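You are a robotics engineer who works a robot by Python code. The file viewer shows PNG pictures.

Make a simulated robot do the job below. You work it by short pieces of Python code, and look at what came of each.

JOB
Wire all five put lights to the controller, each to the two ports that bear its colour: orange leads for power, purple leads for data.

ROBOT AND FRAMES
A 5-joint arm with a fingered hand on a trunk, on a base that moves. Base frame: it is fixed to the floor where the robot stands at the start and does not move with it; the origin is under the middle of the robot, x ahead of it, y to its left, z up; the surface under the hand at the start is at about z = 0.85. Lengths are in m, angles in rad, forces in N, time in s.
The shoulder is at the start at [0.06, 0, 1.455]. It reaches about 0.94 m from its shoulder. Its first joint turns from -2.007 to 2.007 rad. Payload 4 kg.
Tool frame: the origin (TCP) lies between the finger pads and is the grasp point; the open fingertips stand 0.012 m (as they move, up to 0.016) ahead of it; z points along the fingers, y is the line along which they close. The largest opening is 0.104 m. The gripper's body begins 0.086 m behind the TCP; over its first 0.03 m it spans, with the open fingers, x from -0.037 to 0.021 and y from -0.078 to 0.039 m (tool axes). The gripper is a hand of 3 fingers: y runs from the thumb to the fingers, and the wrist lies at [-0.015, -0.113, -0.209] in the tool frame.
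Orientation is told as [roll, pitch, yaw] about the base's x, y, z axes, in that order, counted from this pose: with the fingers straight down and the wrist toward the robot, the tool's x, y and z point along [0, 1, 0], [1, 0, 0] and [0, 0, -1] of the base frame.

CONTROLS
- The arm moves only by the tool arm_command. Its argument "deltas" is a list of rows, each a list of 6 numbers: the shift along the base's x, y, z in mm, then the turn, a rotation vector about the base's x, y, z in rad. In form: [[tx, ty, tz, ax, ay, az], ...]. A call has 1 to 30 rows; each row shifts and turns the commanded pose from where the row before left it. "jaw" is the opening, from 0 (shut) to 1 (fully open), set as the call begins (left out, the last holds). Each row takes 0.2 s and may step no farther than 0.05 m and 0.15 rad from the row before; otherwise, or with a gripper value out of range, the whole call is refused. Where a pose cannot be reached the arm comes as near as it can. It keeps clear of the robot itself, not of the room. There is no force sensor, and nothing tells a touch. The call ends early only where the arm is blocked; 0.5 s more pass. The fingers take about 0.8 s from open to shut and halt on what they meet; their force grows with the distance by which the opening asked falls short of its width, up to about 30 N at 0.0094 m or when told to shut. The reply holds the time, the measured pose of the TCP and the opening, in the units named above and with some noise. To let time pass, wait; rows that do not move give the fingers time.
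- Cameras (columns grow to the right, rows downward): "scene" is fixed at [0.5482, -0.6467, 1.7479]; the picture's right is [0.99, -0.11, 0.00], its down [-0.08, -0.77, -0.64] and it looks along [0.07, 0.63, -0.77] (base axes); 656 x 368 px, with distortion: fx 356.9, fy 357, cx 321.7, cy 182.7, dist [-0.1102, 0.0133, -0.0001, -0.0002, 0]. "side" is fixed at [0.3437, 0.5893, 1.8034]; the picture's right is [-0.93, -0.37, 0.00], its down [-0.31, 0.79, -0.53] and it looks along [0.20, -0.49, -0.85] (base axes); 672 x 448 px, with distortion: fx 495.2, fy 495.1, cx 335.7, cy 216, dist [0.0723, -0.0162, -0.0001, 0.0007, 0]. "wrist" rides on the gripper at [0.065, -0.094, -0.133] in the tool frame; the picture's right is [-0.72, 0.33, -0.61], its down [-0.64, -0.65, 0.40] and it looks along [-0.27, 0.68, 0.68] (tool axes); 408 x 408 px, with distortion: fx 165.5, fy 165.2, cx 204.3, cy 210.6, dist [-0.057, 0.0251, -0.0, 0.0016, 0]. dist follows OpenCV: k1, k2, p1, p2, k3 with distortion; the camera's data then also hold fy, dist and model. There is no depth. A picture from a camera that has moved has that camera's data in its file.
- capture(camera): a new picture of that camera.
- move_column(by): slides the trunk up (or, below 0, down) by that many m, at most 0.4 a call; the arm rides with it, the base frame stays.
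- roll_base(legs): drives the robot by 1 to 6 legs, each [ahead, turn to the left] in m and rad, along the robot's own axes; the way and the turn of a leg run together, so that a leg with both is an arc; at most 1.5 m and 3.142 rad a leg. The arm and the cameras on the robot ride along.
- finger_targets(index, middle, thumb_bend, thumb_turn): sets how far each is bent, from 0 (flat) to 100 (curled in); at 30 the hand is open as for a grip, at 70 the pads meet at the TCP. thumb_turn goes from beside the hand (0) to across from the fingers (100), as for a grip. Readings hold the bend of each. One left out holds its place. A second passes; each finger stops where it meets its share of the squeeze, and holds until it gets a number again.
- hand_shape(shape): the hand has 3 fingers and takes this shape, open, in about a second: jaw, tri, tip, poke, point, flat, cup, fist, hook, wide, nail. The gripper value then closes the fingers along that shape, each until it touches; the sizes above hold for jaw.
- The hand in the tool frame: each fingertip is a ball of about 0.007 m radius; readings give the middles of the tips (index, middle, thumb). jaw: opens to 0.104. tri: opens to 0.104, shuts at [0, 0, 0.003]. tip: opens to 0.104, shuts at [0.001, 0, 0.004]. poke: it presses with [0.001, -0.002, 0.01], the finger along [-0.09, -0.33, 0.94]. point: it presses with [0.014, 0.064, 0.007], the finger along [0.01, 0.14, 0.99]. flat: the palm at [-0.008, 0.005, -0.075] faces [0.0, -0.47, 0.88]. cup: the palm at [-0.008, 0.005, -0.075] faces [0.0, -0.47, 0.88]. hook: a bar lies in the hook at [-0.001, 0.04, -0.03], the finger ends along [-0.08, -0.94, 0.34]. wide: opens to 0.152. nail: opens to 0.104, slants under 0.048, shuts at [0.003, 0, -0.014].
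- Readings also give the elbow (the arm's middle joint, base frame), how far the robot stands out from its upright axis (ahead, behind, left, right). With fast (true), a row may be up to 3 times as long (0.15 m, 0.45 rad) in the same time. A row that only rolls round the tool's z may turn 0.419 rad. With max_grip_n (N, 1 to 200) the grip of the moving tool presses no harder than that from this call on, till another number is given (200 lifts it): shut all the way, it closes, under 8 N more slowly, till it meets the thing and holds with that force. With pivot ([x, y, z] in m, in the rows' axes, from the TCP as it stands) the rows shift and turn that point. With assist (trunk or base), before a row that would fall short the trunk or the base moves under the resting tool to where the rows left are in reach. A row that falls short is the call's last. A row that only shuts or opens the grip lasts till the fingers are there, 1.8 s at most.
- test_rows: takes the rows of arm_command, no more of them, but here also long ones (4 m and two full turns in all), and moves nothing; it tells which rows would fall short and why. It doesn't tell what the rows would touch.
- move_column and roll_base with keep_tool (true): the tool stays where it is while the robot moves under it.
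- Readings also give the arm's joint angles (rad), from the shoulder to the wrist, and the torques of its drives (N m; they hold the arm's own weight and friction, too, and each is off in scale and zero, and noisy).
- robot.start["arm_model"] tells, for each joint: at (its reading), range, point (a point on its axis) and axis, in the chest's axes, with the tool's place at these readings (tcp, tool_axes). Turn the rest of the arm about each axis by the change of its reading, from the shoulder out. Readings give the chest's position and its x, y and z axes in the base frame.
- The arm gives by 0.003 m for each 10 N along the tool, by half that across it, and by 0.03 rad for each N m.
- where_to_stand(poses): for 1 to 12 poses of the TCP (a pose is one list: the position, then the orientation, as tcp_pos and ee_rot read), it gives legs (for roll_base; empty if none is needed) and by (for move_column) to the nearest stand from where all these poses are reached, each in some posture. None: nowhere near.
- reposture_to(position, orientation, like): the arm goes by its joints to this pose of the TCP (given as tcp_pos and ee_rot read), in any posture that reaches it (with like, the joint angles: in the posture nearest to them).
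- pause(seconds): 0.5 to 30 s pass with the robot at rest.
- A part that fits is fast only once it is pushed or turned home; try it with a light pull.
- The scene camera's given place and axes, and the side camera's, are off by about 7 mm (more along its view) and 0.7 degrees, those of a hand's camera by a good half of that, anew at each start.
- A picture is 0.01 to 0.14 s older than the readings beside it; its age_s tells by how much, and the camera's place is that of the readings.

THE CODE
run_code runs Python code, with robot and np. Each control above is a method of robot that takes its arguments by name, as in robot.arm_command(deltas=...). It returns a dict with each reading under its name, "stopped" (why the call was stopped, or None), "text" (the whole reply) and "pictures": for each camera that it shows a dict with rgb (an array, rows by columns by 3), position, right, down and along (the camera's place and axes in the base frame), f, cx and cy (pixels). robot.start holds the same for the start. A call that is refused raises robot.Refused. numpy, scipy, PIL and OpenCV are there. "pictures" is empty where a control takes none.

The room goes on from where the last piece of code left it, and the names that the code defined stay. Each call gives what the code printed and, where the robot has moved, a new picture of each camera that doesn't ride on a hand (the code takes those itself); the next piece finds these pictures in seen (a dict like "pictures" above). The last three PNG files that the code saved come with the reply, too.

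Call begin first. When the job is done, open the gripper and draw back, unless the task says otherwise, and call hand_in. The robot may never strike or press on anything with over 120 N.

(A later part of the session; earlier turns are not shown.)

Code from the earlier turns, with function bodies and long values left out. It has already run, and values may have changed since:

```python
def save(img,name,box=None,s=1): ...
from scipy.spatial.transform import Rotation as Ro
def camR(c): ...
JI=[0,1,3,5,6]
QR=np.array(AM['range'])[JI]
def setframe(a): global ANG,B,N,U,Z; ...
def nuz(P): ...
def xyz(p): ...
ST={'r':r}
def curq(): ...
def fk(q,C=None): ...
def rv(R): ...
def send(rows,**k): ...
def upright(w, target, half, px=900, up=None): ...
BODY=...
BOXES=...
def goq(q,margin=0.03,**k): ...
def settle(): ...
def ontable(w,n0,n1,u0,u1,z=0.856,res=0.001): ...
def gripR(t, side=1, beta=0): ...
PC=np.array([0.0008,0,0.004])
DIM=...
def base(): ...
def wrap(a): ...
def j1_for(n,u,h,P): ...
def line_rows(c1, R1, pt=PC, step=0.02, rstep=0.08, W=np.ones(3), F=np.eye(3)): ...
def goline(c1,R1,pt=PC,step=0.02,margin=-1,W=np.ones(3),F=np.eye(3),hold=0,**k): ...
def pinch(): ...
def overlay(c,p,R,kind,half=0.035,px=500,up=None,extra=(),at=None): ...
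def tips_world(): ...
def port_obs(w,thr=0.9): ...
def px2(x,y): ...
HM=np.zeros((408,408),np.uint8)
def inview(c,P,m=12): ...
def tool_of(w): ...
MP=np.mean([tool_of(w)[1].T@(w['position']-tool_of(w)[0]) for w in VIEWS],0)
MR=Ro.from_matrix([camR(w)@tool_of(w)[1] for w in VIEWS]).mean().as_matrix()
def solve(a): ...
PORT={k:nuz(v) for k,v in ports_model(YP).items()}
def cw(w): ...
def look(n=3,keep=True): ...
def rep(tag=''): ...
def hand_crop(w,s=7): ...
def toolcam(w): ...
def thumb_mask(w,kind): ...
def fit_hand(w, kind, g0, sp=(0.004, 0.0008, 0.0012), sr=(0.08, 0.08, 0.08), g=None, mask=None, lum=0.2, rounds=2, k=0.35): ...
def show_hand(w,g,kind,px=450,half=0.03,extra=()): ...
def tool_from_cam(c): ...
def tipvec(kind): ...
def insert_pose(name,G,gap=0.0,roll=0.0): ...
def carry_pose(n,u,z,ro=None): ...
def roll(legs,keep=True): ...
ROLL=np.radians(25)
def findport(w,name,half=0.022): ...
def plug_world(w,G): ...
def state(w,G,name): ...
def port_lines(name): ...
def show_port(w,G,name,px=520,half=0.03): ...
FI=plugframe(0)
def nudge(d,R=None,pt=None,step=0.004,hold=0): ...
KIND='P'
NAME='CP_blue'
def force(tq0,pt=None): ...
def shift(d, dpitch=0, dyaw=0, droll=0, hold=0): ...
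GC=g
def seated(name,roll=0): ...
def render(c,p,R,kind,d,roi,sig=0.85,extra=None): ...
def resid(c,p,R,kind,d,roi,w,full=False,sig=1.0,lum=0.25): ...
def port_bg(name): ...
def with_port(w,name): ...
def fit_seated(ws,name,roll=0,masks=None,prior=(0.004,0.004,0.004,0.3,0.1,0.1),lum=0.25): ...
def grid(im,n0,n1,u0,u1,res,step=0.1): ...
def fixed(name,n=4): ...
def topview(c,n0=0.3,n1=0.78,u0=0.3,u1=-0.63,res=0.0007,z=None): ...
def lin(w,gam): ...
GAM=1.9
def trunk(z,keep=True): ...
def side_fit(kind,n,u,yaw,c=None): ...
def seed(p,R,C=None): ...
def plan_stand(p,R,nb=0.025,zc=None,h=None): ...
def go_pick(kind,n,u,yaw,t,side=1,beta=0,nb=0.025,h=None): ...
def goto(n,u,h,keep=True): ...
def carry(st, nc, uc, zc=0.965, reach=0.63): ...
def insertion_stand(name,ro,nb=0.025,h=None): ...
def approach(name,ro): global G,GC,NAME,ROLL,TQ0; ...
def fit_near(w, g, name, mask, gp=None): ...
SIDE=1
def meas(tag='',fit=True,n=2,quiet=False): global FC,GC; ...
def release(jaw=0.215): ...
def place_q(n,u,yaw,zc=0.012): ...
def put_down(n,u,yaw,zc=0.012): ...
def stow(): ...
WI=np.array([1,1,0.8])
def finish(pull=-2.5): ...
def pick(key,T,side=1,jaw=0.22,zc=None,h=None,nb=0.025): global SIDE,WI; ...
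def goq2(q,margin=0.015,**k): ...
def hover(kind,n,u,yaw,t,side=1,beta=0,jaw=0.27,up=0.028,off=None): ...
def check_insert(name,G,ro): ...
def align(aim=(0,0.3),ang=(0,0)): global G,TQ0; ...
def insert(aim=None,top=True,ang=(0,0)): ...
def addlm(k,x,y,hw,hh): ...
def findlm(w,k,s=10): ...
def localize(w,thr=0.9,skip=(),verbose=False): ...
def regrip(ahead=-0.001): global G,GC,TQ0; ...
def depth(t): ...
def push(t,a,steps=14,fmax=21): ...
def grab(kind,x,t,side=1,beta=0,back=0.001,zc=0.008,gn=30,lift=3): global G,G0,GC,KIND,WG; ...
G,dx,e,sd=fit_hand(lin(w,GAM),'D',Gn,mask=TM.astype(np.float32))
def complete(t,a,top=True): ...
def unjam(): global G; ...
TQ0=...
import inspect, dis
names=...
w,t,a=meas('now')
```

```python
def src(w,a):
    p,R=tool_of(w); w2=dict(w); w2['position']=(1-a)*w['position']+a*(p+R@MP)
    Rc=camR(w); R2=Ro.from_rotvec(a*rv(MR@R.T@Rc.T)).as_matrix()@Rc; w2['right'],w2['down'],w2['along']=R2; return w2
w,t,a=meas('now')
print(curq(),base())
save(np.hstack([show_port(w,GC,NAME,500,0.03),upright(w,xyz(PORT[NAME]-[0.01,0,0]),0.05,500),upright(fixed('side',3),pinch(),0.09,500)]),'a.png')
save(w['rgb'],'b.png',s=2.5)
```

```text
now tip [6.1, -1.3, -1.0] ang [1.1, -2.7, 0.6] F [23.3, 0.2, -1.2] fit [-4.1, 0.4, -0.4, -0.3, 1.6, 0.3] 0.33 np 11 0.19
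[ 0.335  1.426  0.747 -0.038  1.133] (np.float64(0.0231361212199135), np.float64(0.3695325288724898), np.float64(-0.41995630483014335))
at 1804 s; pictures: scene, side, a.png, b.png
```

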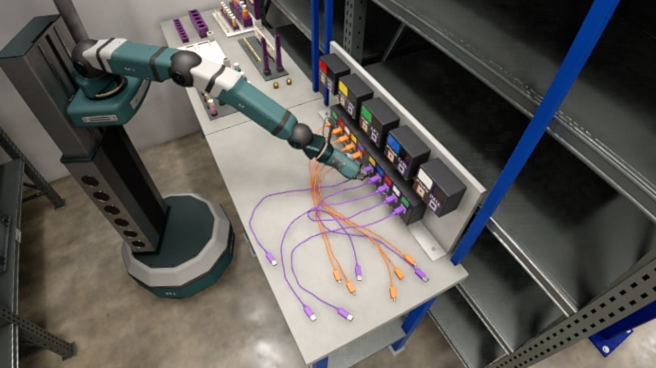

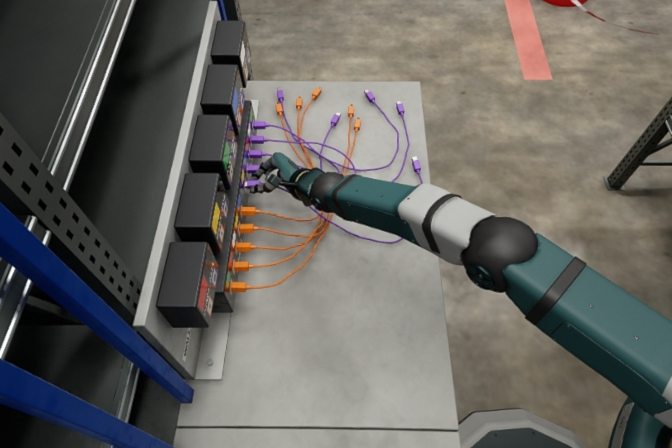

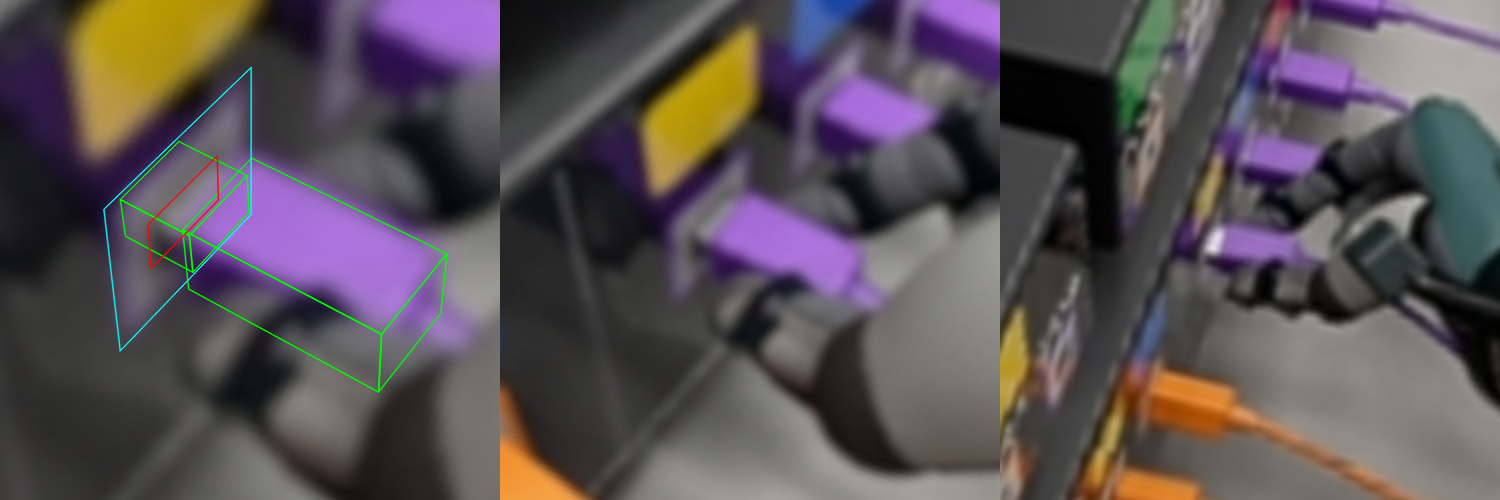

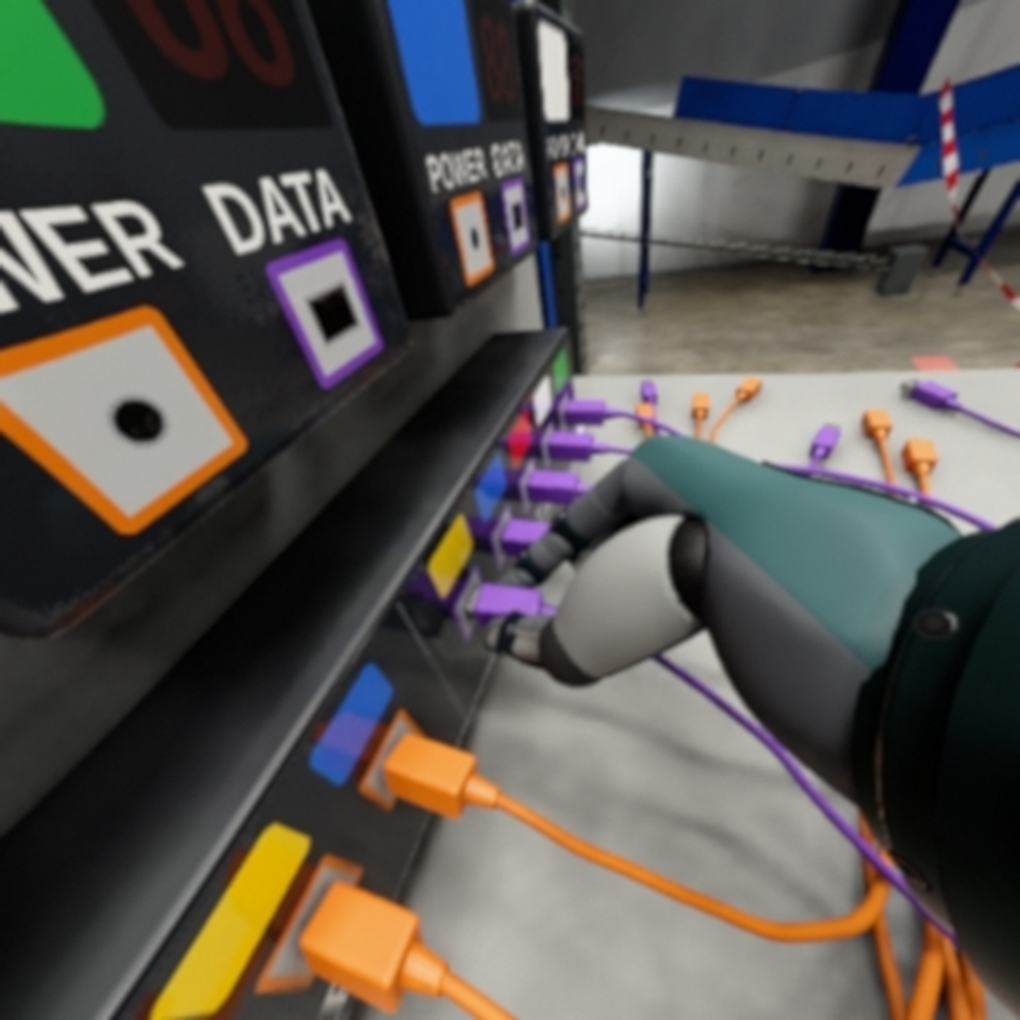

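```python
for d_ in ([0,0.8,0],[0,0.8,0],[0,0.8,0]):
    shift(d_); w,t,a=meas(str(d_))
    if depth(t)>8: break
save(np.hstack([show_port(w,GC,NAME,500,0.03),upright(w,xyz(PORT[NAME]-[0.01,0,0]),0.05,500),upright(fixed('side',3),pinch(),0.09,500)]),'a.png')
```

```text
[0, 0.8, 0] tip [6.1, -1.3, -1.0] ang [1.1, -2.7, 0.6] F [23.2, -0.4, -1.2] fit [-4.1, 0.4, -0.4, -0.3, 1.6, 0.3] 0.34 np 11 0.19
[0, 0.8, 0] tip [6.2, -1.1, -1.0] ang [1.0, -2.7, 0.8] F [21.5, 1.2, -1.7] fit [-4.0, 0.3, -0.3, -0.1, 1.6, 0.3] 0.30 np 9 0.2
[0, 0.8, 0] tip [6.2, -1.0, -1.0] ang [1.1, -2.6, 0.7] F [21.9, 2.1, -2.3] fit [-4.0, 0.2, -0.3, -0.2, 1.6, 0.3] 0.34 np 9 0.2
at 1807 s; pictures: scene, side, a.png
```

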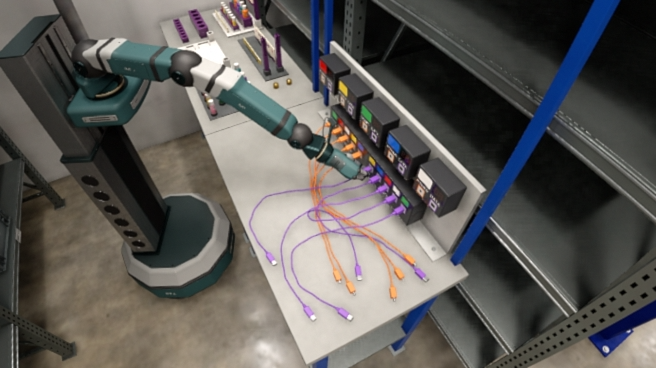

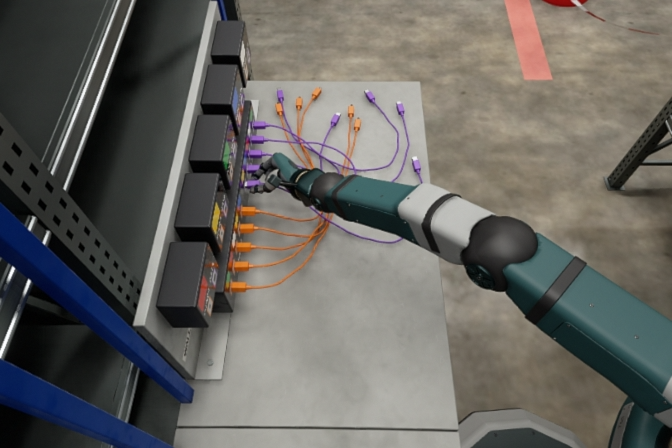

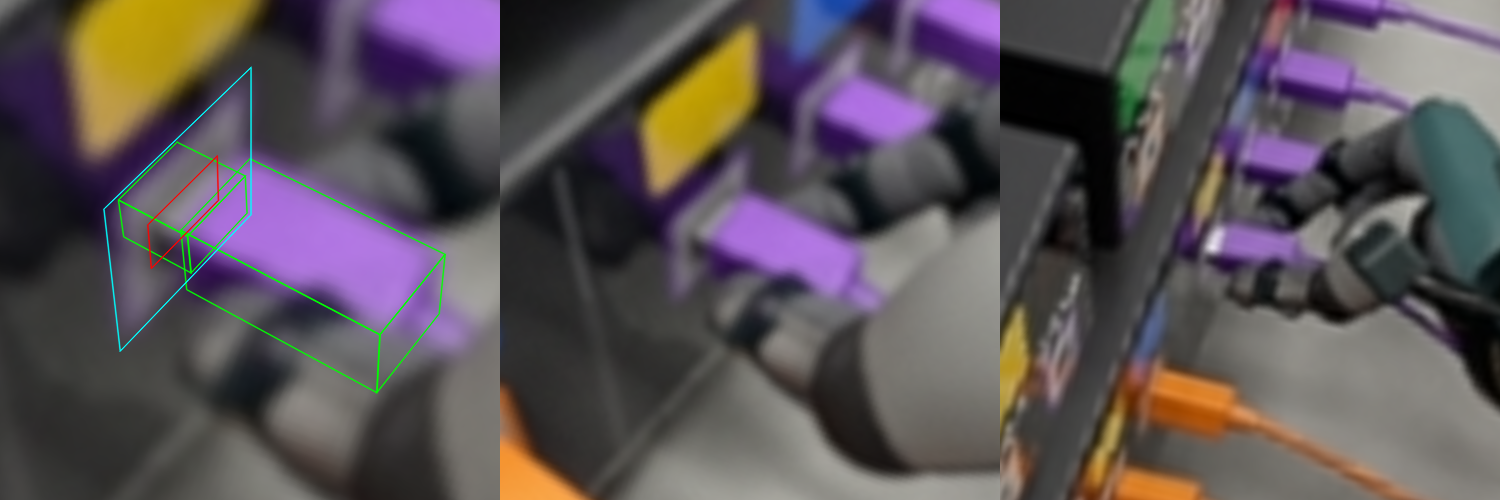

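```python
for i_ in range(6):
    shift([0,1.2,0]); w,t,a=meas('left')
    if depth(t)>8 or abs(FC[1])>7.5: break
save(np.hstack([show_port(w,GC,NAME,500,0.03),upright(w,xyz(PORT[NAME]-[0.01,0,0]),0.05,500),upright(fixed('side',3),pinch(),0.09,500)]),'a.png')
```

```text
left tip [6.4, -1.0, -0.8] ang [0.8, -2.9, 0.7] F [20.0, 5.7, -0.1] fit [-4.1, 0.2, -0.2, -0.2, 1.8, 0.0] 0.30 np 10 0.19
left tip [9.2, -0.5, -0.4] ang [0.5, -1.8, 0.7] F [15.4, 6.0, -1.9] fit [-3.3, -0.0, -0.1, -0.0, 0.9, -0.3] 0.53 np 8 0.18
at 1809 s; pictures: scene, side, a.png
```

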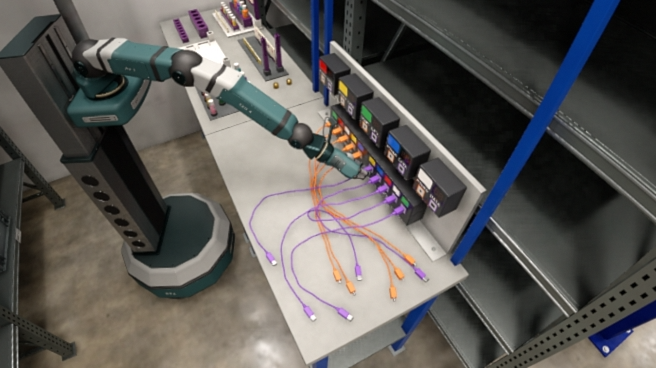

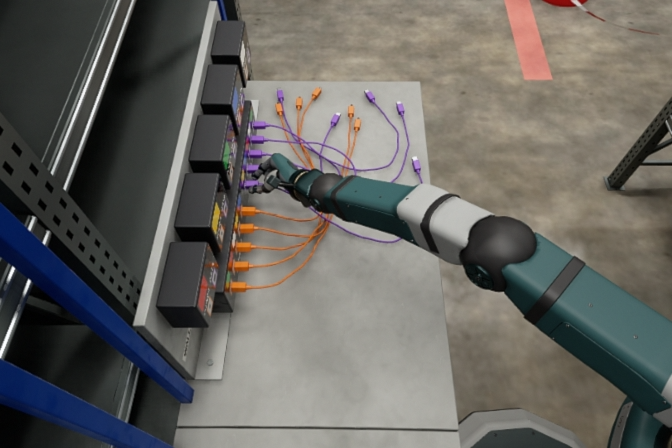

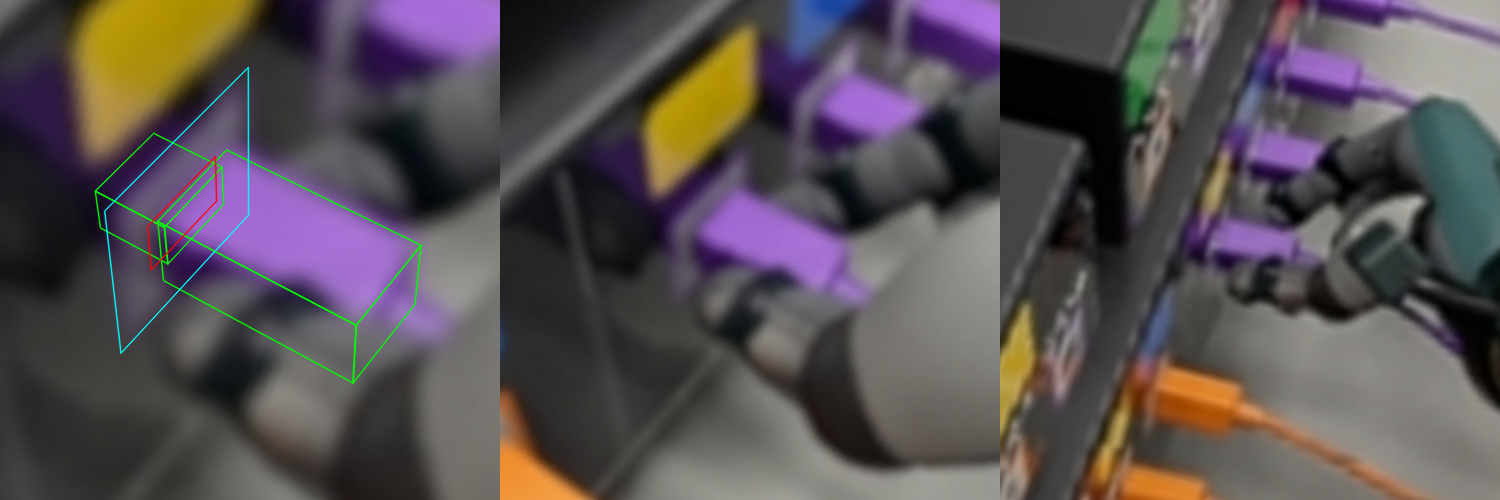

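```python
shift([0,-2.0,0]); w,t,a=meas('ease')
ok_=finish(); print(ok_)
if ok_:
    im2=release(); stow(); save(im2,'a.png')
    save(topview(fixed('side'),res=0.0007),'b.png')
```

```text
ease tip [9.1, -0.8, -0.6] ang [0.5, -2.7, 0.5] F [16.3, 2.5, -1.5] fit [-3.6, 0.1, -0.1, -0.2, 1.7, -0.3] 0.56 np 12 0.19
press tip [9.2, -1.0, -0.8] ang [0.6, -3.0, 0.6] F [16.5, 3.1, 0.1] fit [-3.9, 0.1, -0.2, -0.1, 1.9, -0.2] 0.53 np 12 0.2
press tip [9.2, -0.9, -0.8] ang [0.6, -3.1, 0.6] F [19.9, 2.2, -1.7] fit [-4.1, 0.1, -0.2, -0.2, 2.1, -0.1] 0.54 np 12 0.19
pulled [-9.7  4.  -0.5] tip [ 8.8 -0.4 -0.4] held
True
seated CD_yellow [-2.5 -0.1 -0.  -0.9  0.6  0.5] 0.45
at 1827 s; pictures: scene, side, a.png, b.png
```

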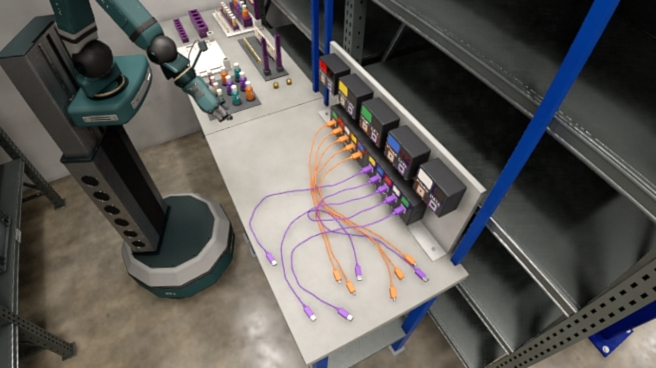

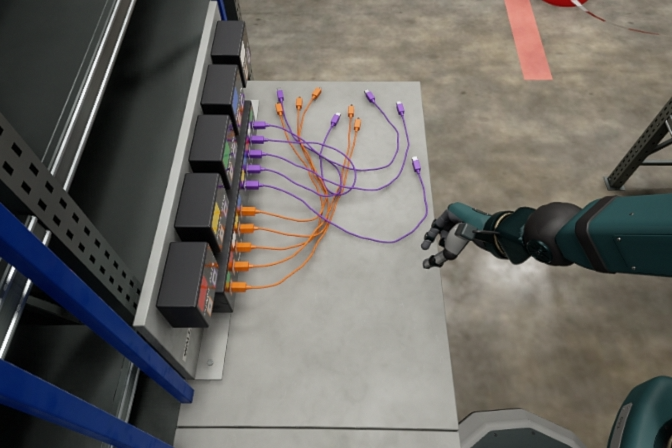

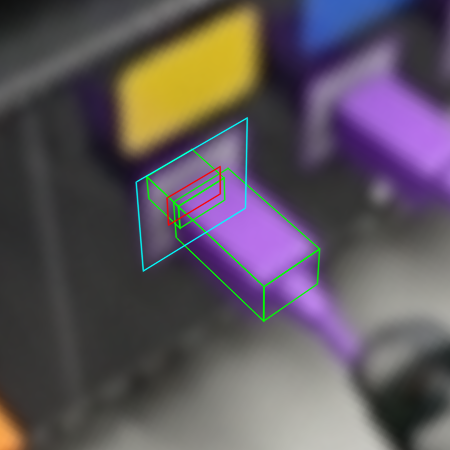

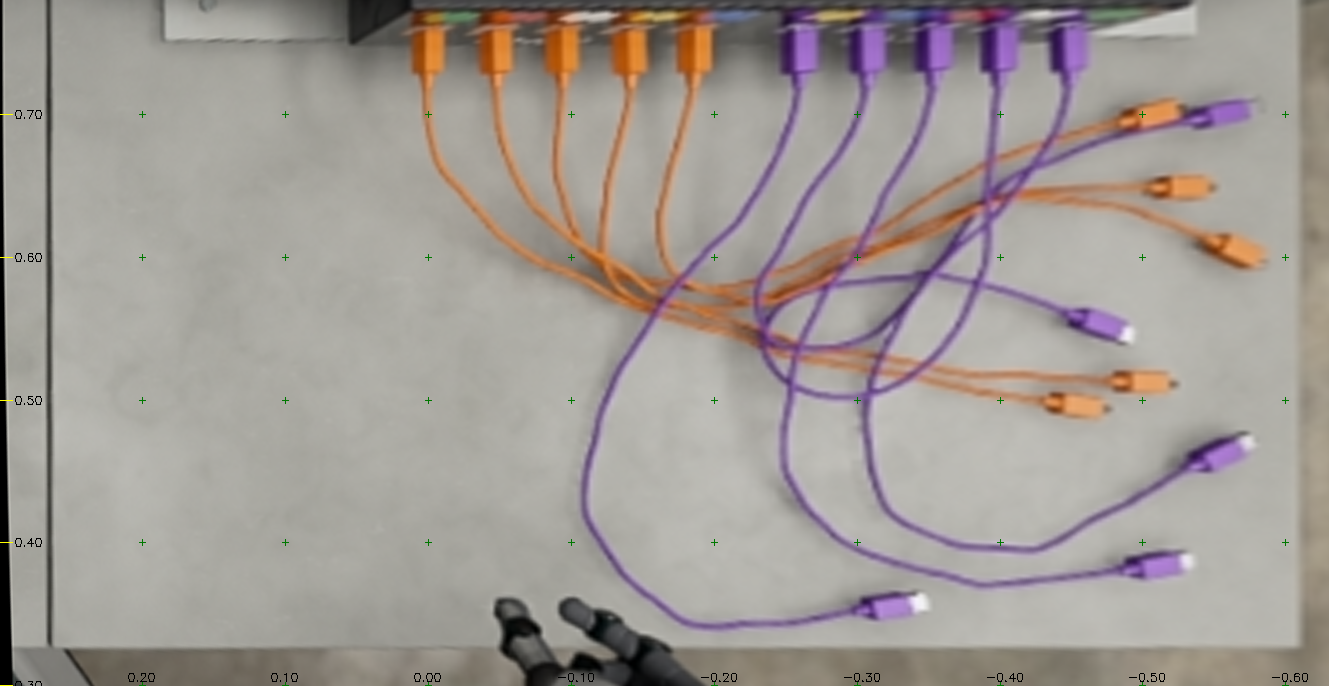

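```python
cs_=fixed('side',8)
for nm in ['CP_green','CP_red','CP_white','CP_yellow','CP_blue','CD_yellow','CD_blue','CD_red','CD_white','CD_green']:
    try:
        x_,e_,ps_=fit_seated([lin(cs_,GAM)],nm,0,prior=(0.004,0.002,0.0003,0.05,0.03,0.03)); print(nm,x_.round(1),round(e_,2))
    except Exception as ex: print(nm,ex)
im_=ontable(cs_,0.68,0.77,-0.17,-0.42,z=0.9232+0.005,res=0.00018)
save(im_,'a.png')
```

```text
CP_green [-4.5  1.4 -0.   5.3 -0.3 -0.4] 0.56
CP_red [-4.9  1.1 -0.   4.2  0.5  1.5] 0.63
CP_white [-4.2  1.1 -0.   3.1  0.4  0.8] 0.64
CP_yellow [-5.3  1.  -0.   2.9  0.7  1.2] 0.68
CP_blue [-3.9  1.2 -0.   3.2 -0.6 -0.3] 0.65
CD_yellow [-4.3  1.3 -0.   0.4 -0.2 -0.2] 0.54
CD_blue [-4.   1.2 -0.   0.2  0.3  0.4] 0.6
CD_red [-3.5  0.9 -0.   0.2 -0.2 -0.2] 0.52
CD_white [-3.5  1.  -0.   0.4 -0.3 -0.3] 0.53
CD_green [-3.7 -0.1 -0.   0.4  0.4  0.6] 0.54
at 1827 s; pictures: a.png
```

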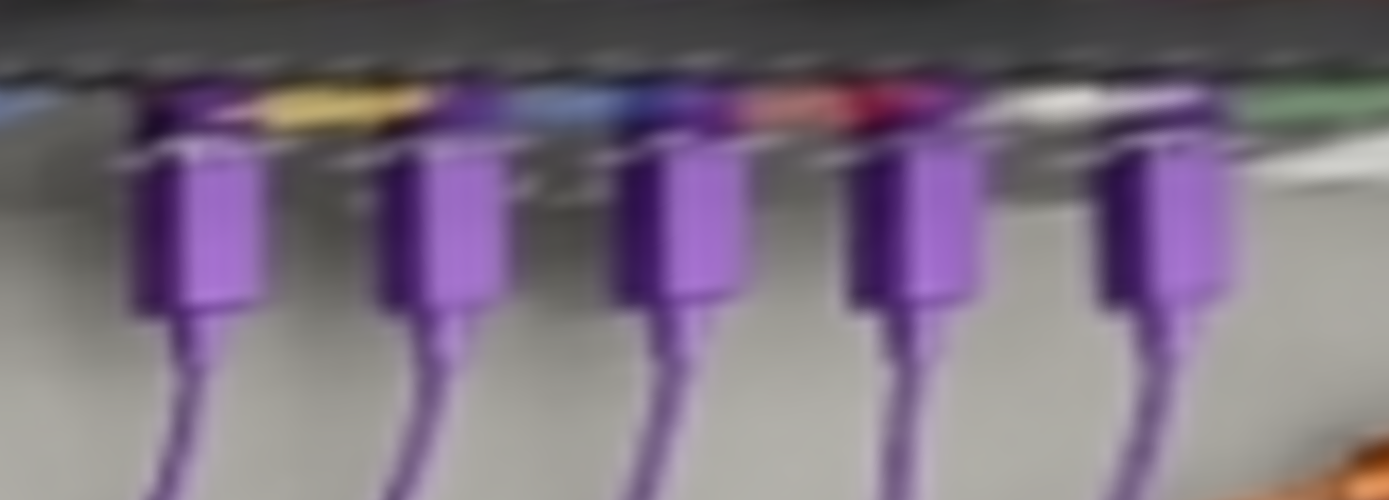

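```python
def seatfit(nm,w,ro=0):
    x,e,ps=fit_seated([lin(w,GAM)],nm,ro,masks=[HM.astype(np.float32)],prior=(0.004,0.001,0.0004,0.1,0.06,0.06)); return x,e,ps
def front_of(nm,Gx,off=(-0.062,0,0.05),ro=0,first=True,jaw=0.215):
    p,R,pt=insert_pose(nm,Gx,-DIM[nm[1]]['tl']+0.001,ro); c=p+R@PC+xyz(off)
    if first:
        q,e,er=seed(c-R@PC+[0,0,0.02],R); assert e<0.002; assert goq(q,margin=0.012,jaw=jaw) is not None
    goline(c,R,W=WI,F=FI,margin=0.003); return localize(look(4,False))[0]
GN=(G[0].copy(),G[1].copy()); print(G[1].T@(G[0]-PC)*1000)
ims_=[]
for i_,nm in enumerate(['CD_yellow','CD_blue','CD_red']):
    w=front_of(nm,GN,first=(i_==0))
    for n2 in ['CP_yellow','CP_blue','CD_yellow','CD_blue','CD_red','CD_white']:
        try:
            x_,e_,ps_=seatfit(n2,w); print(nm,n2,x_.round(1),round(e_,2))
        except Exception as ex: print(n2,'-')
    ims_.append(upright(w,xyz(PORT[nm]-[0.01,0.02,0]),0.05,500))
save(np.hstack(ims_),'a.png')
```

```text
[ 1.2443 -0.9048  0.4119]
CD_yellow CP_yellow [ -2.9  -1.2   0.  -16.1   1.8   1.5] 0.75
CD_yellow CP_blue [-1.3 -0.1  0.1 19.3  0.3 -0.8] 0.5
CD_yellow CD_yellow [-2.8 -0.1 -0.  -1.   1.2 -0.4] 0.41
CD_yellow CD_blue [-1.8 -0.5  0.1 -0.3  0.1  0.5] 0.41
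CD_yellow CD_red [-1.5 -0.4  0.1  1.2 -0.4 -0.1] 0.45
CD_yellow CD_white [-1.6 -0.5  0.1 -0.2 -0.4 -0.2] 0.53
CP_yellow -
CD_blue CP_blue [-1.8 -1.1  0.4  0.8  2.  -2.2] 0.88
CD_blue CD_yellow [-2.5 -0.1  0.  -0.9  1.3 -0.5] 0.45
CD_blue CD_blue [-2.1 -0.3 -0.  -0.9  0.6  1.7] 0.45
CD_blue CD_red [-1.4 -0.5  0.1  1.7 -0.3 -0.1] 0.47
CD_blue CD_white [-1.5 -0.6  0.1  1.  -0.4 -0.8] 0.46
CP_yellow -
code42:28: RuntimeWarning: Mean of empty slice.
  As=A[s]; Is=I.reshape(-1,3)[s]; mu=Is.mean(0)
numpy/_core/_methods.py:136: RuntimeWarning: invalid value encountered in divide
  ret = um.true_divide(
CD_red CP_blue [0. 0. 0. 0. 0. 0.] 0.0
CD_red CD_yellow [-3.2  0.3 -0.1  1.6  3.6  0. ] 0.43
CD_red CD_blue [-2.  -0.2 -0.  -0.6  0.8  1.3] 0.48
CD_red CD_red [-1.3 -0.3 -0.1  0.1  0.1  0.6] 0.52
CD_red CD_white [-1.5 -0.3  0.1  0.5  0.1 -0.3] 0.52
at 1835 s; pictures: scene, side, a.png
```

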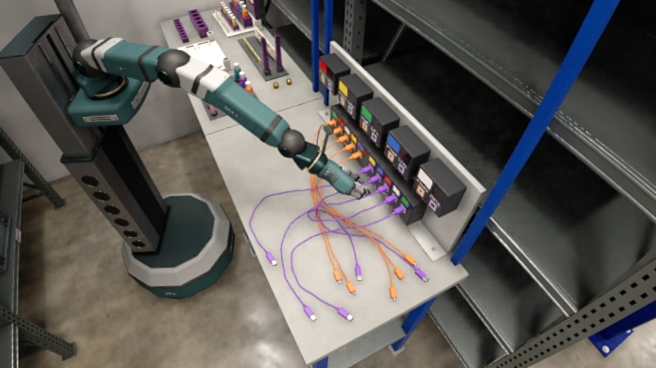

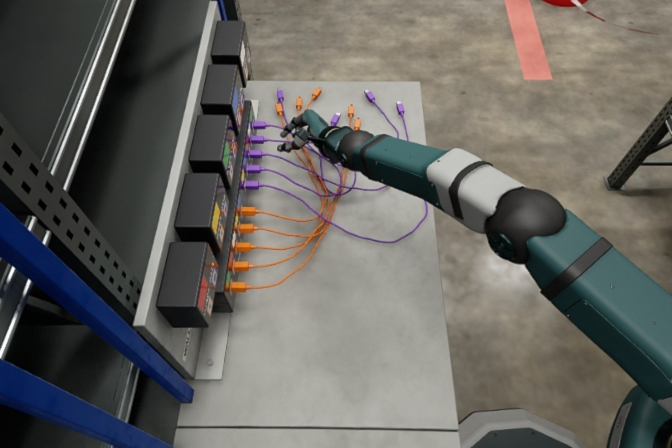

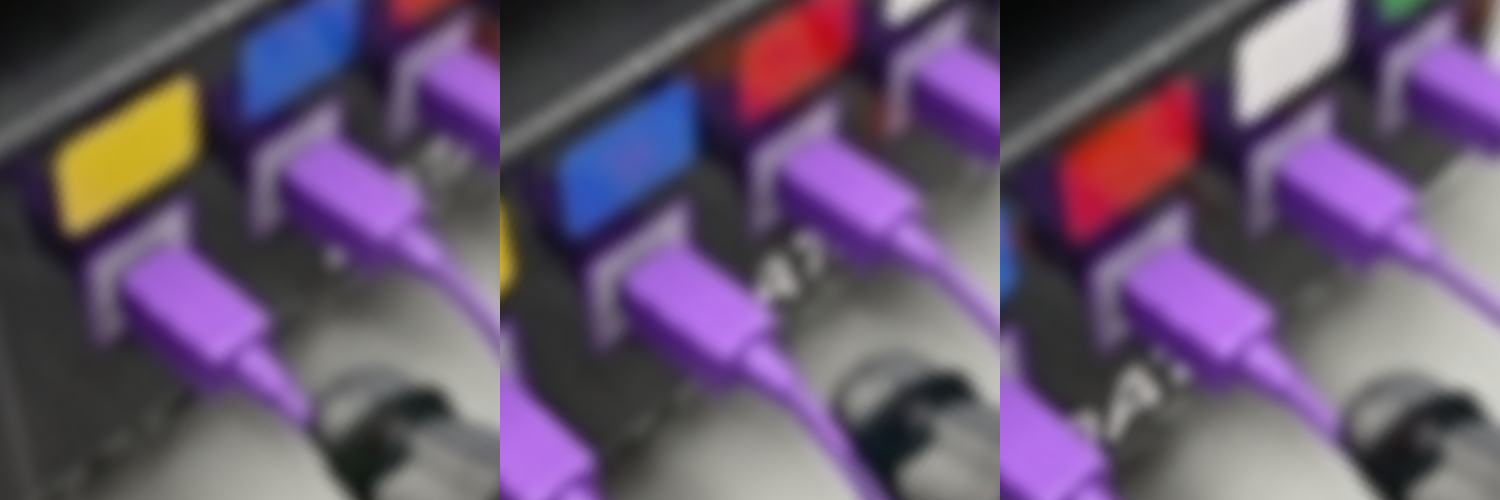

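```python
def take_seated(nm,Gx,ro=0,first=False,ahead=-0.002):
    global NAME,KIND,G,GC,TQ0,ROLL,WI,SIDE
    NAME=nm; KIND=nm[1]; ROLL=ro; SIDE=1; WI=np.array([1,1,0.8]) if KIND=='D' else np.array([0.2,1,1])
    w=front_of(nm,Gx,first=first,ro=ro); x,e,(pw,Rw)=seatfit(nm,w,ro); print('seat',x.round(1))
    pt,Rt=tool_from_cam(w); tg=pw+ahead*N; G=GC=Gx
    d=nuz(tg-(pt+Rt@PC)); R=fk(curq())[1]
    goline(pinch()+xyz(d+[-0.012,0,0.02]),R,W=WI,F=FI); w=localize(look(2,False))[0]; pt,Rt=tool_from_cam(w)
    d=nuz(tg-(pt+Rt@PC)); goline(pinch()+xyz(d),R,W=WI,F=FI,step=0.006); w=localize(look(2,False))[0]; pt,Rt=tool_from_cam(w)
    d=nuz(tg-(pt+Rt@PC))*1000; print('left',d.round(1))
    if np.abs(d).max()>0.6:
        nudge(d,pt=PC); w=localize(look(2,False))[0]; pt,Rt=tool_from_cam(w); print('left',(nuz(tg-(pt+Rt@PC))*1000).round(1))
    TQ0=np.array(ST['r']['joint torques'])[JI]; G=GC=(Rt.T@(pw-pt),Rt.T@Rw)
    send([[0]*6]*3,jaw=0.0,max_grip_n=30); return meas('taken')
w,t,a=take_seated('CD_yellow',GN)
for i_ in range(9):
    shift([2,0,0]); w,t,a=meas('press')
    if FC[0]>17: break
save(np.hstack([show_port(w,GC,NAME,500,0.03),upright(w,xyz(PORT[NAME]-[0.01,0,0]),0.05,500),upright(fixed('side',3),pinch(),0.09,500)]),'a.png')
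```

```text
seat [-2.6 -0.1 -0.1 -0.8  0.7  0.1]
left [-0.9  0.4  0.6]
left [-0.2  0.1  0.6]
taken tip [9.0, -1.0, -1.2] ang [-1.0, -2.3, -0.4] F [-0.7, -0.1, 0.2] fit [1.0, -0.2, 0.1, 0.5, 1.6, -1.1] 0.43 np 13 0.19
press tip [9.0, -0.8, -0.8] ang [-0.2, -2.2, -0.3] F [0.1, 2.0, 2.7] fit [0.5, -0.1, 0.0, 0.4, 1.5, -0.3] 0.52 np 13 0.18
press tip [8.8, -0.9, -1.0] ang [-0.1, -2.8, -0.5] F [2.8, 3.4, 3.1] fit [-0.1, -0.1, -0.0, 0.1, 2.1, -0.2] 0.44 np 11 0.18
press tip [9.2, -1.0, -0.9] ang [0.5, -2.9, -0.8] F [6.8, 4.0, 3.4] fit [-0.5, -0.1, 0.0, -0.2, 2.3, 0.4] 0.41 np 12 0.19
press tip [9.3, -1.1, -1.0] ang [0.4, -3.4, -0.7] F [10.1, 3.2, 3.1] fit [-0.9, -0.1, 0.0, -0.1, 2.7, 0.2] 0.50 np 12 0.19
press tip [9.4, -1.1, -0.9] ang [0.6, -3.1, -0.8] F [13.7, 3.2, 3.7] fit [-1.5, 0.0, -0.1, -0.4, 2.4, 0.3] 0.61 np 8 0.18
press tip [9.3, -1.1, -1.0] ang [0.5, -3.7, -0.8] F [16.8, 2.0, 3.3] fit [-2.4, 0.3, -0.3, -0.4, 3.0, 0.2] 0.54 np 10 0.22
press tip [9.1, -1.2, -0.8] ang [-0.3, -4.2, -0.9] F [16.6, 3.0, 4.0] fit [-3.2, 0.4, -0.5, -0.5, 3.6, -0.5] 0.54 np 12 0.19
press tip [9.0, -1.3, -0.2] ang [-0.7, -3.6, -0.6] F [20.2, 2.4, 2.6] fit [-5.1, 0.7, -0.7, -0.3, 3.0, -0.9] 0.62 np 12 0.19
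at 1851 s; pictures: scene, side, a.png
```

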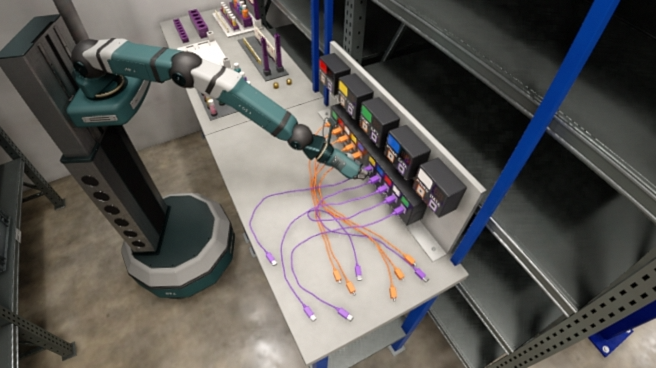

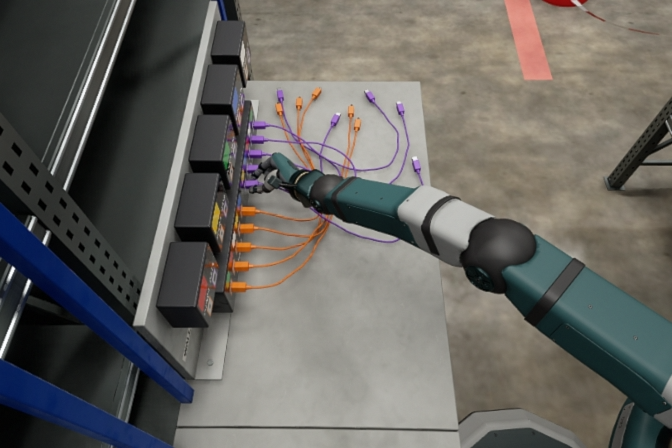

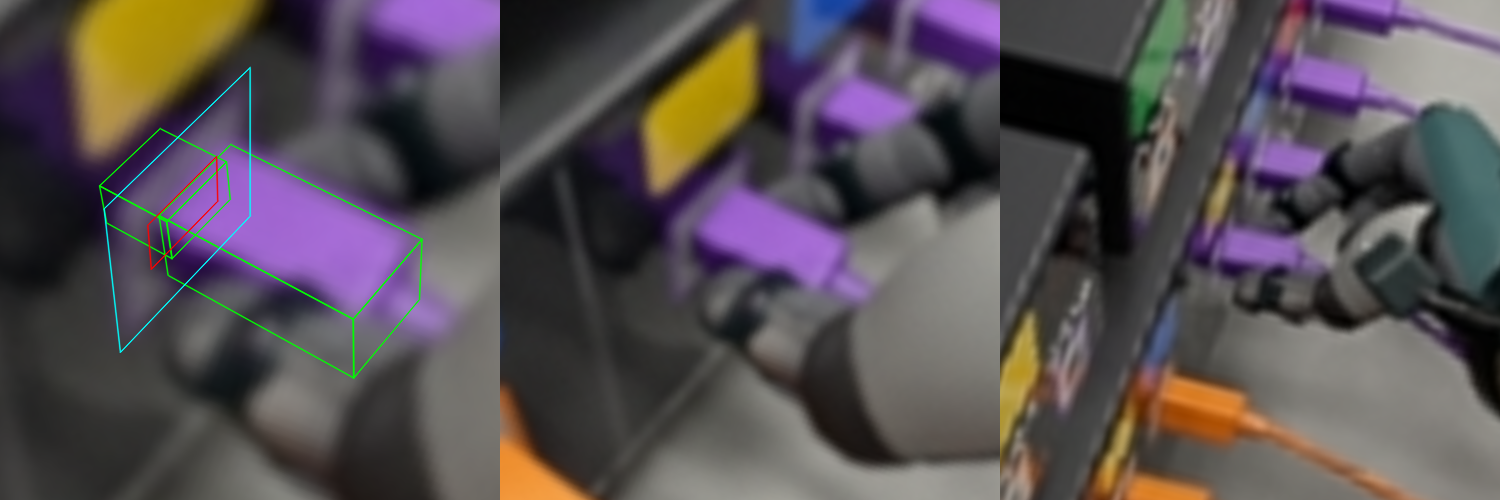

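```python
for i_ in range(9):
    shift([-2.5,0,0]); w,t,a=meas('unload')
    if FC[0]<4: break
im2=release(); save(im2,'a.png')
w=front_of('CD_yellow',GN,first=False)
for n2 in ['CP_blue','CD_yellow','CD_blue','CD_red','CD_white']:
    x_,e_,ps_=seatfit(n2,w); print(n2,x_.round(1),round(e_,2))
```

```text
unload tip [9.1, -1.3, -0.4] ang [-0.6, -3.9, -1.0] F [18.5, -0.0, 1.0] fit [-4.6, 0.6, -0.8, -0.5, 3.4, -0.8] 0.60 np 12 0.18
unload tip [9.0, -1.0, -0.1] ang [-0.5, -3.6, -0.9] F [12.0, 1.5, 0.7] fit [-3.9, 0.6, -0.5, -0.3, 3.1, -0.7] 0.50 np 11 0.18
unload tip [9.0, -0.9, -0.1] ang [-0.2, -3.3, -0.9] F [6.2, 1.8, 1.2] fit [-3.5, 0.5, -0.5, -0.4, 2.9, -0.3] 0.54 np 12 0.17
unload tip [9.1, -0.9, -0.3] ang [-0.1, -3.4, -1.0] F [0.0, 2.1, 1.2] fit [-2.8, 0.5, -0.6, -0.4, 3.0, -0.2] 0.56 np 12 0.17
seated CD_yellow [-1.3 -0.6  0.1 -3.1  1.   1.5] 0.58
CP_blue [-1.2 -0.2 -0.  19.1  0.2 -1. ] 0.51
CD_yellow [-1.3 -0.6 -0.  -2.5  1.   1.6] 0.46
CD_blue [-2.  -0.6  0.1  0.5  0.4  0.7] 0.42
CD_red [-1.6 -0.4  0.   1.3 -0.  -0.2] 0.46
CD_white [-1.5 -0.6  0.1  0.  -0.2 -0.3] 0.6
at 1860 s; pictures: scene, side, a.png
```

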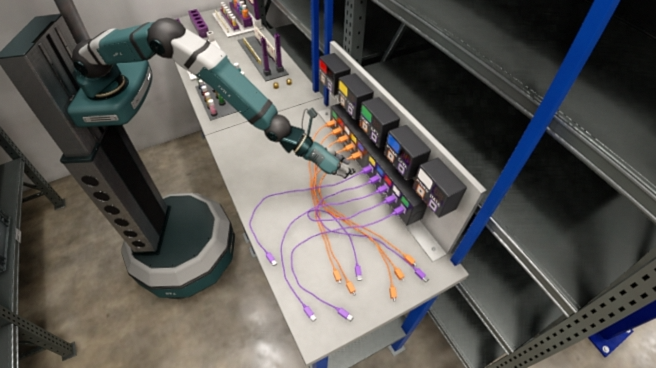

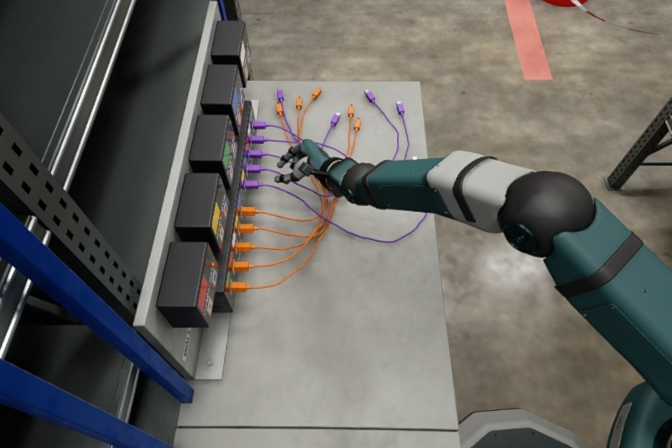

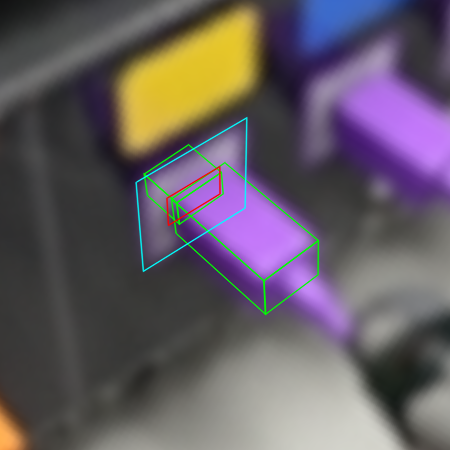

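```python
def Gnom(tdeg,side=1,back=0.001):
    R=gripR(np.radians(tdeg),side).T; return (PC+R@np.array([back,0,0]),R)
def unload(lim=3.5):
    for i in range(10):
        if FC[0]<lim: break
        shift([-2.5 if FC[0]>7 else -1.8,0,0]); w,t,a=meas('unload',quiet=True)
    print('unloaded',FC.round(1))
def press(fmax=16):
    for i in range(9):
        shift([2,0,0]); w,t,a=meas('press',quiet=True)
        if FC[0]>fmax: break
    print('pressed',FC.round(1),t.round(1),a.round(1)); return w,t,a
def stand_at(nm,Gx,ro,nb=0.025):
    global G
    G=Gx; st,info=insertion_stand(nm,ro,nb); assert info['reach']<0.684
    b=base()
    if abs(b[1]-st[1])>0.012 or abs(b[2]-st[2])>0.2 or abs(b[0]-st[0])>0.012:
        stow(); assert goto(*st,keep=False)
    print('base',np.round(base(),3))
print(np.degrees(rv(GN[1].T@Gnom(56.5)[1])))
stand_at('CD_blue',Gnom(56.5),0)
w,t,a=take_seated('CD_blue',Gnom(56.5),first=True); press(); unload(); im2=release(); save(im2,'a.png')
w=front_of('CD_blue',Gnom(56.5),first=False)
for n2 in ['CD_yellow','CD_blue','CD_red','CD_white','CD_green']:
    x_,e_,ps_=seatfit(n2,w); print(n2,x_.round(1),round(e_,2))
```

```text
[ 1.0796  5.1499 -0.1543]
insert stand [ 0.025  0.297 -0.45 ] {'psi': np.float64(-42.1), 'd': np.float64(0.614), 'reach': np.float64(0.64)} (np.float64(0.0178), 'ctrl', 8)
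base [ 0.026  0.299 -0.441]
seat [-2.3 -0.5  0.1 -1.1  0.3  2.2]
left [-0.1 -1.3 -0.3]
left [-0.2  0.2 -0.1]
taken tip [9.4, -0.7, -0.8] ang [0.8, -1.2, -0.7] F [-3.7, 3.4, 2.2] fit [1.0, 0.1, -0.1, 0.4, 0.9, -1.3] 0.27 np 11 0.15
pressed [17.6  3.6  1.4] [ 9.4 -0.9 -0.8] [ 1.3 -2.6 -1.3]
unloaded [0.1 1.2 2. ]
seated CD_blue [-1.2 -0.4 -0.  -1.7  1.   2. ] 0.43
CD_yellow [-1.3 -0.5  0.  -1.7  1.5  0.9] 0.41
CD_blue [-1.4 -0.6  0.  -2.   1.   1.8] 0.4
CD_red [-1.5 -0.5  0.1  2.1  0.2  0.2] 0.42
CD_white [-1.5 -0.3  0.1  0.9 -0.4 -0.2] 0.36
CD_green [-2.1 -0.5  0.1 -2.2  0.6  1.7] 0.56
at 1899 s; pictures: scene, side, a.png
```

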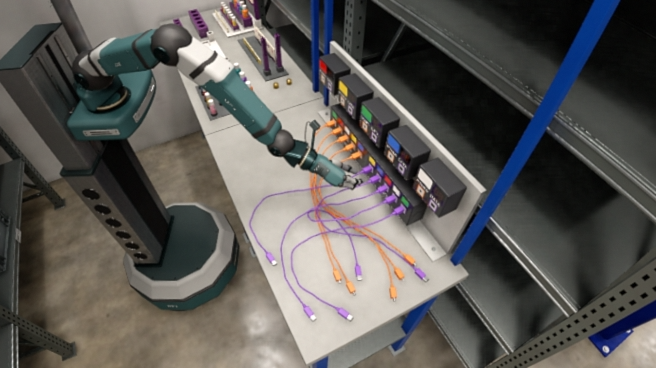

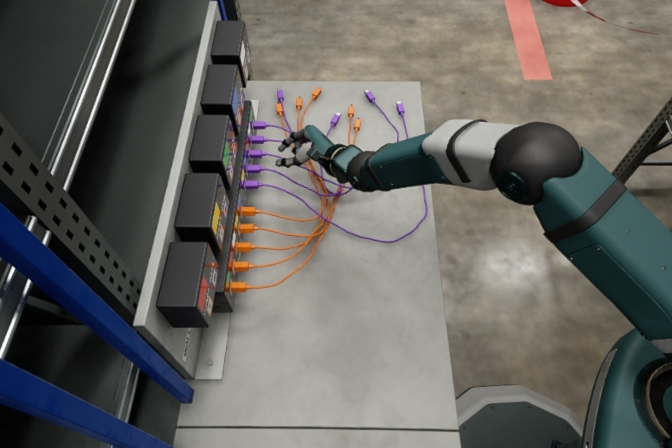

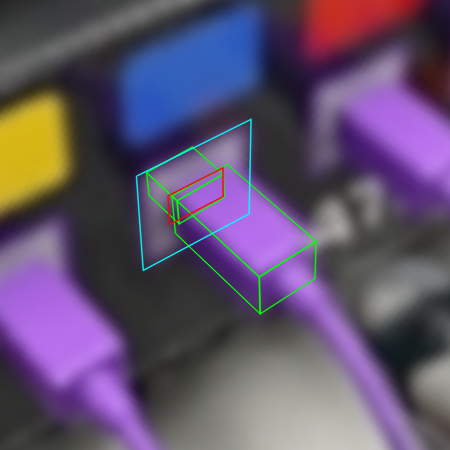

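```python
stand_at('CD_green',Gnom(56.5),0)
w=front_of('CD_green',Gnom(56.5),first=True)
for n2 in ['CD_white','CD_green']:
    x_,e_,ps_=seatfit(n2,w); print(n2,x_.round(1),round(e_,2))
x_,e_,ps_=seatfit('CD_green',w)
if x_[0]<-1.7:
    w,t,a=take_seated('CD_green',Gnom(56.5),first=False); press(); unload(); im2=release(); save(im2,'a.png')
stand_at('CP_white',Gnom(52),np.radians(12))
ims_=[]; ROLLS={}
for i_,nm in enumerate(['CP_blue','CP_yellow','CP_white','CP_red','CP_green']):
    WI=np.array([0.2,1,1])
    w=front_of(nm,Gnom(52),ro=np.radians(12),first=(i_==0))
    x_,e_,ps_=seatfit(nm,w,np.radians(12)); print(nm,x_.round(1),round(e_,2)); ROLLS[nm]=12+x_[3]
    ims_.append(overlay(w,*ps_,'P',0.035,330,up=Z,extra=port_lines(nm),at=xyz(PORT[nm]-[0.01,0,0])))
save(np.hstack(ims_),'b.png')
```

```text
insert stand [ 0.025  0.168 -0.45 ] {'psi': np.float64(-42.1), 'd': np.float64(0.614), 'reach': np.float64(0.639)} (np.float64(0.0174), 'ctrl', 8)
base [ 0.026  0.165 -0.439]
CD_white [-1.4 -0.2 -0.1  0.1  1.  -1.4] 0.38
CD_green [-1.6 -0.3 -0.  -0.7  0.2  2.5] 0.53
insert stand [ 0.025  0.416 -0.45 ] {'psi': np.float64(-37.7), 'd': np.float64(0.589), 'reach': np.float64(0.606)} (np.float64(0.0159), 'ctrl', 8)
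base [ 0.026  0.42  -0.455]
CP_blue [-1.4 -0.1 -0.1  5.2  0.2 -0.6] 0.45
CP_yellow [-2.2 -0.6  0.1  5.1 -0.1  1.5] 0.51
CP_white [-1.  -0.4 -0.1  8.8  1.9 -0.4] 0.53
CP_red [-1.3 -0.6 -0.1  0.5  0.1  0.6] 0.5
CP_green [-1.5 -0.2 -0.   3.7 -0.6 -1.9] 0.38
at 1940 s; pictures: scene, side, b.png
```

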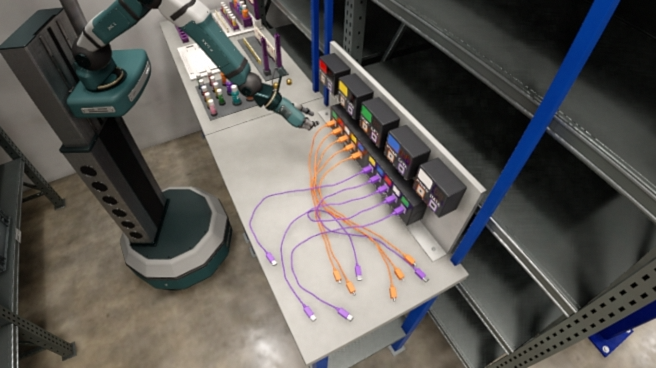

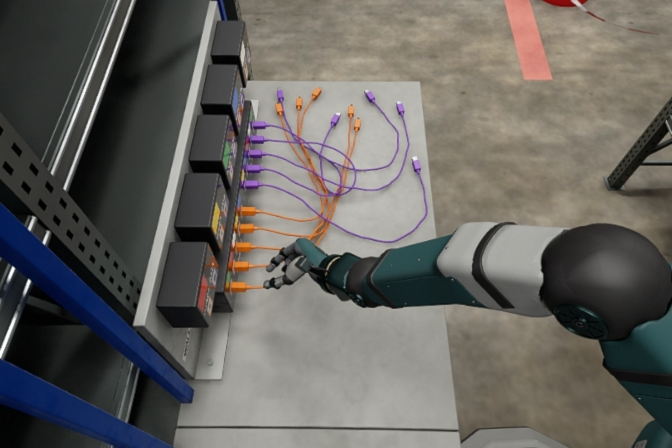

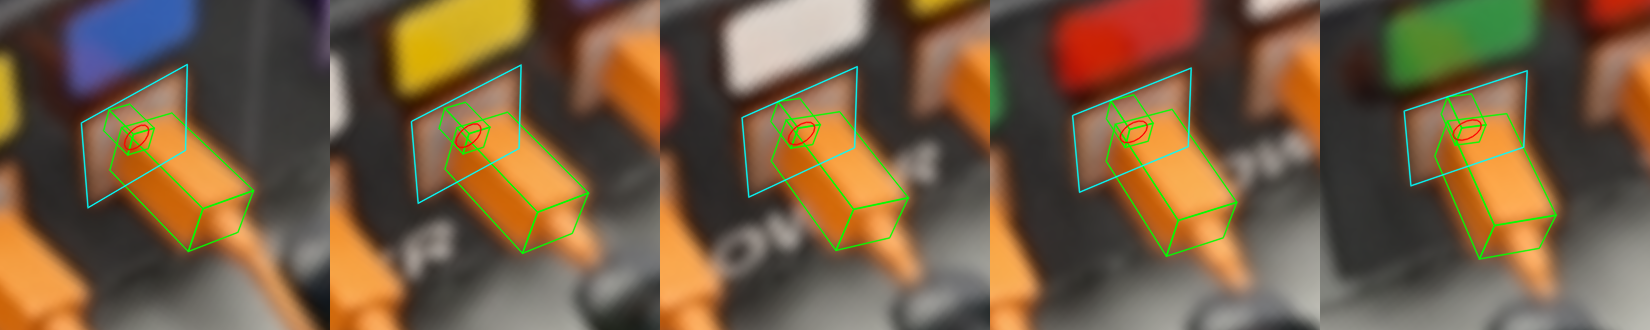

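```python
r17=np.radians(17)
stand_at('CP_yellow',Gnom(52),r17)
w,t,a=take_seated('CP_yellow',Gnom(52),ro=r17,first=True); press(14); unload(); im2=release(); save(im2,'a.png')
for i_,nm in enumerate(['CP_blue','CP_yellow','CP_white']):
    w=front_of(nm,Gnom(52),ro=np.radians(12),first=False)
    x_,e_,ps_=seatfit(nm,w,np.radians(12)); print(nm,x_.round(1),round(e_,2))
stow()
```

```text
insert stand [ 0.025  0.32  -0.45 ] {'psi': np.float64(-34.5), 'd': np.float64(0.565), 'reach': np.float64(0.582)} (np.float64(0.0159), 'ctrl', 8)
base [ 0.026  0.32  -0.462]
seat [-2.7 -0.5 -0.   1.  -0.2  1.5]
left [ 1.5  0.6 -1.1]
left [ 1.1  0.4 -0.8]
taken tip [7.7, -0.4, -1.6] ang [1.6, -0.9, 17.5] F [-0.1, 3.0, 2.0] fit [-0.5, -0.3, 0.1, -0.6, 1.1, -0.3] 0.56 np 9 0.28
pressed [16.   3.5 -0.1] [ 7.9 -0.2 -0.8] [ 3.1 -1.2 17.7]
unloaded [1.6 3.9 1.8]
seated CP_yellow [-1.8 -0.7 -0.  -9.4  0.2  1.4] 0.5
CP_blue [-2.  -0.9 -0.   6.   0.6  1. ] 0.42
CP_yellow [-1.7 -0.9  0.  -5.6 -0.3  1.5] 0.57
CP_white [-1.3 -0.4 -0.1  8.7  0.9 -0.4] 0.5
at 1983 s; pictures: scene, side, a.png
```

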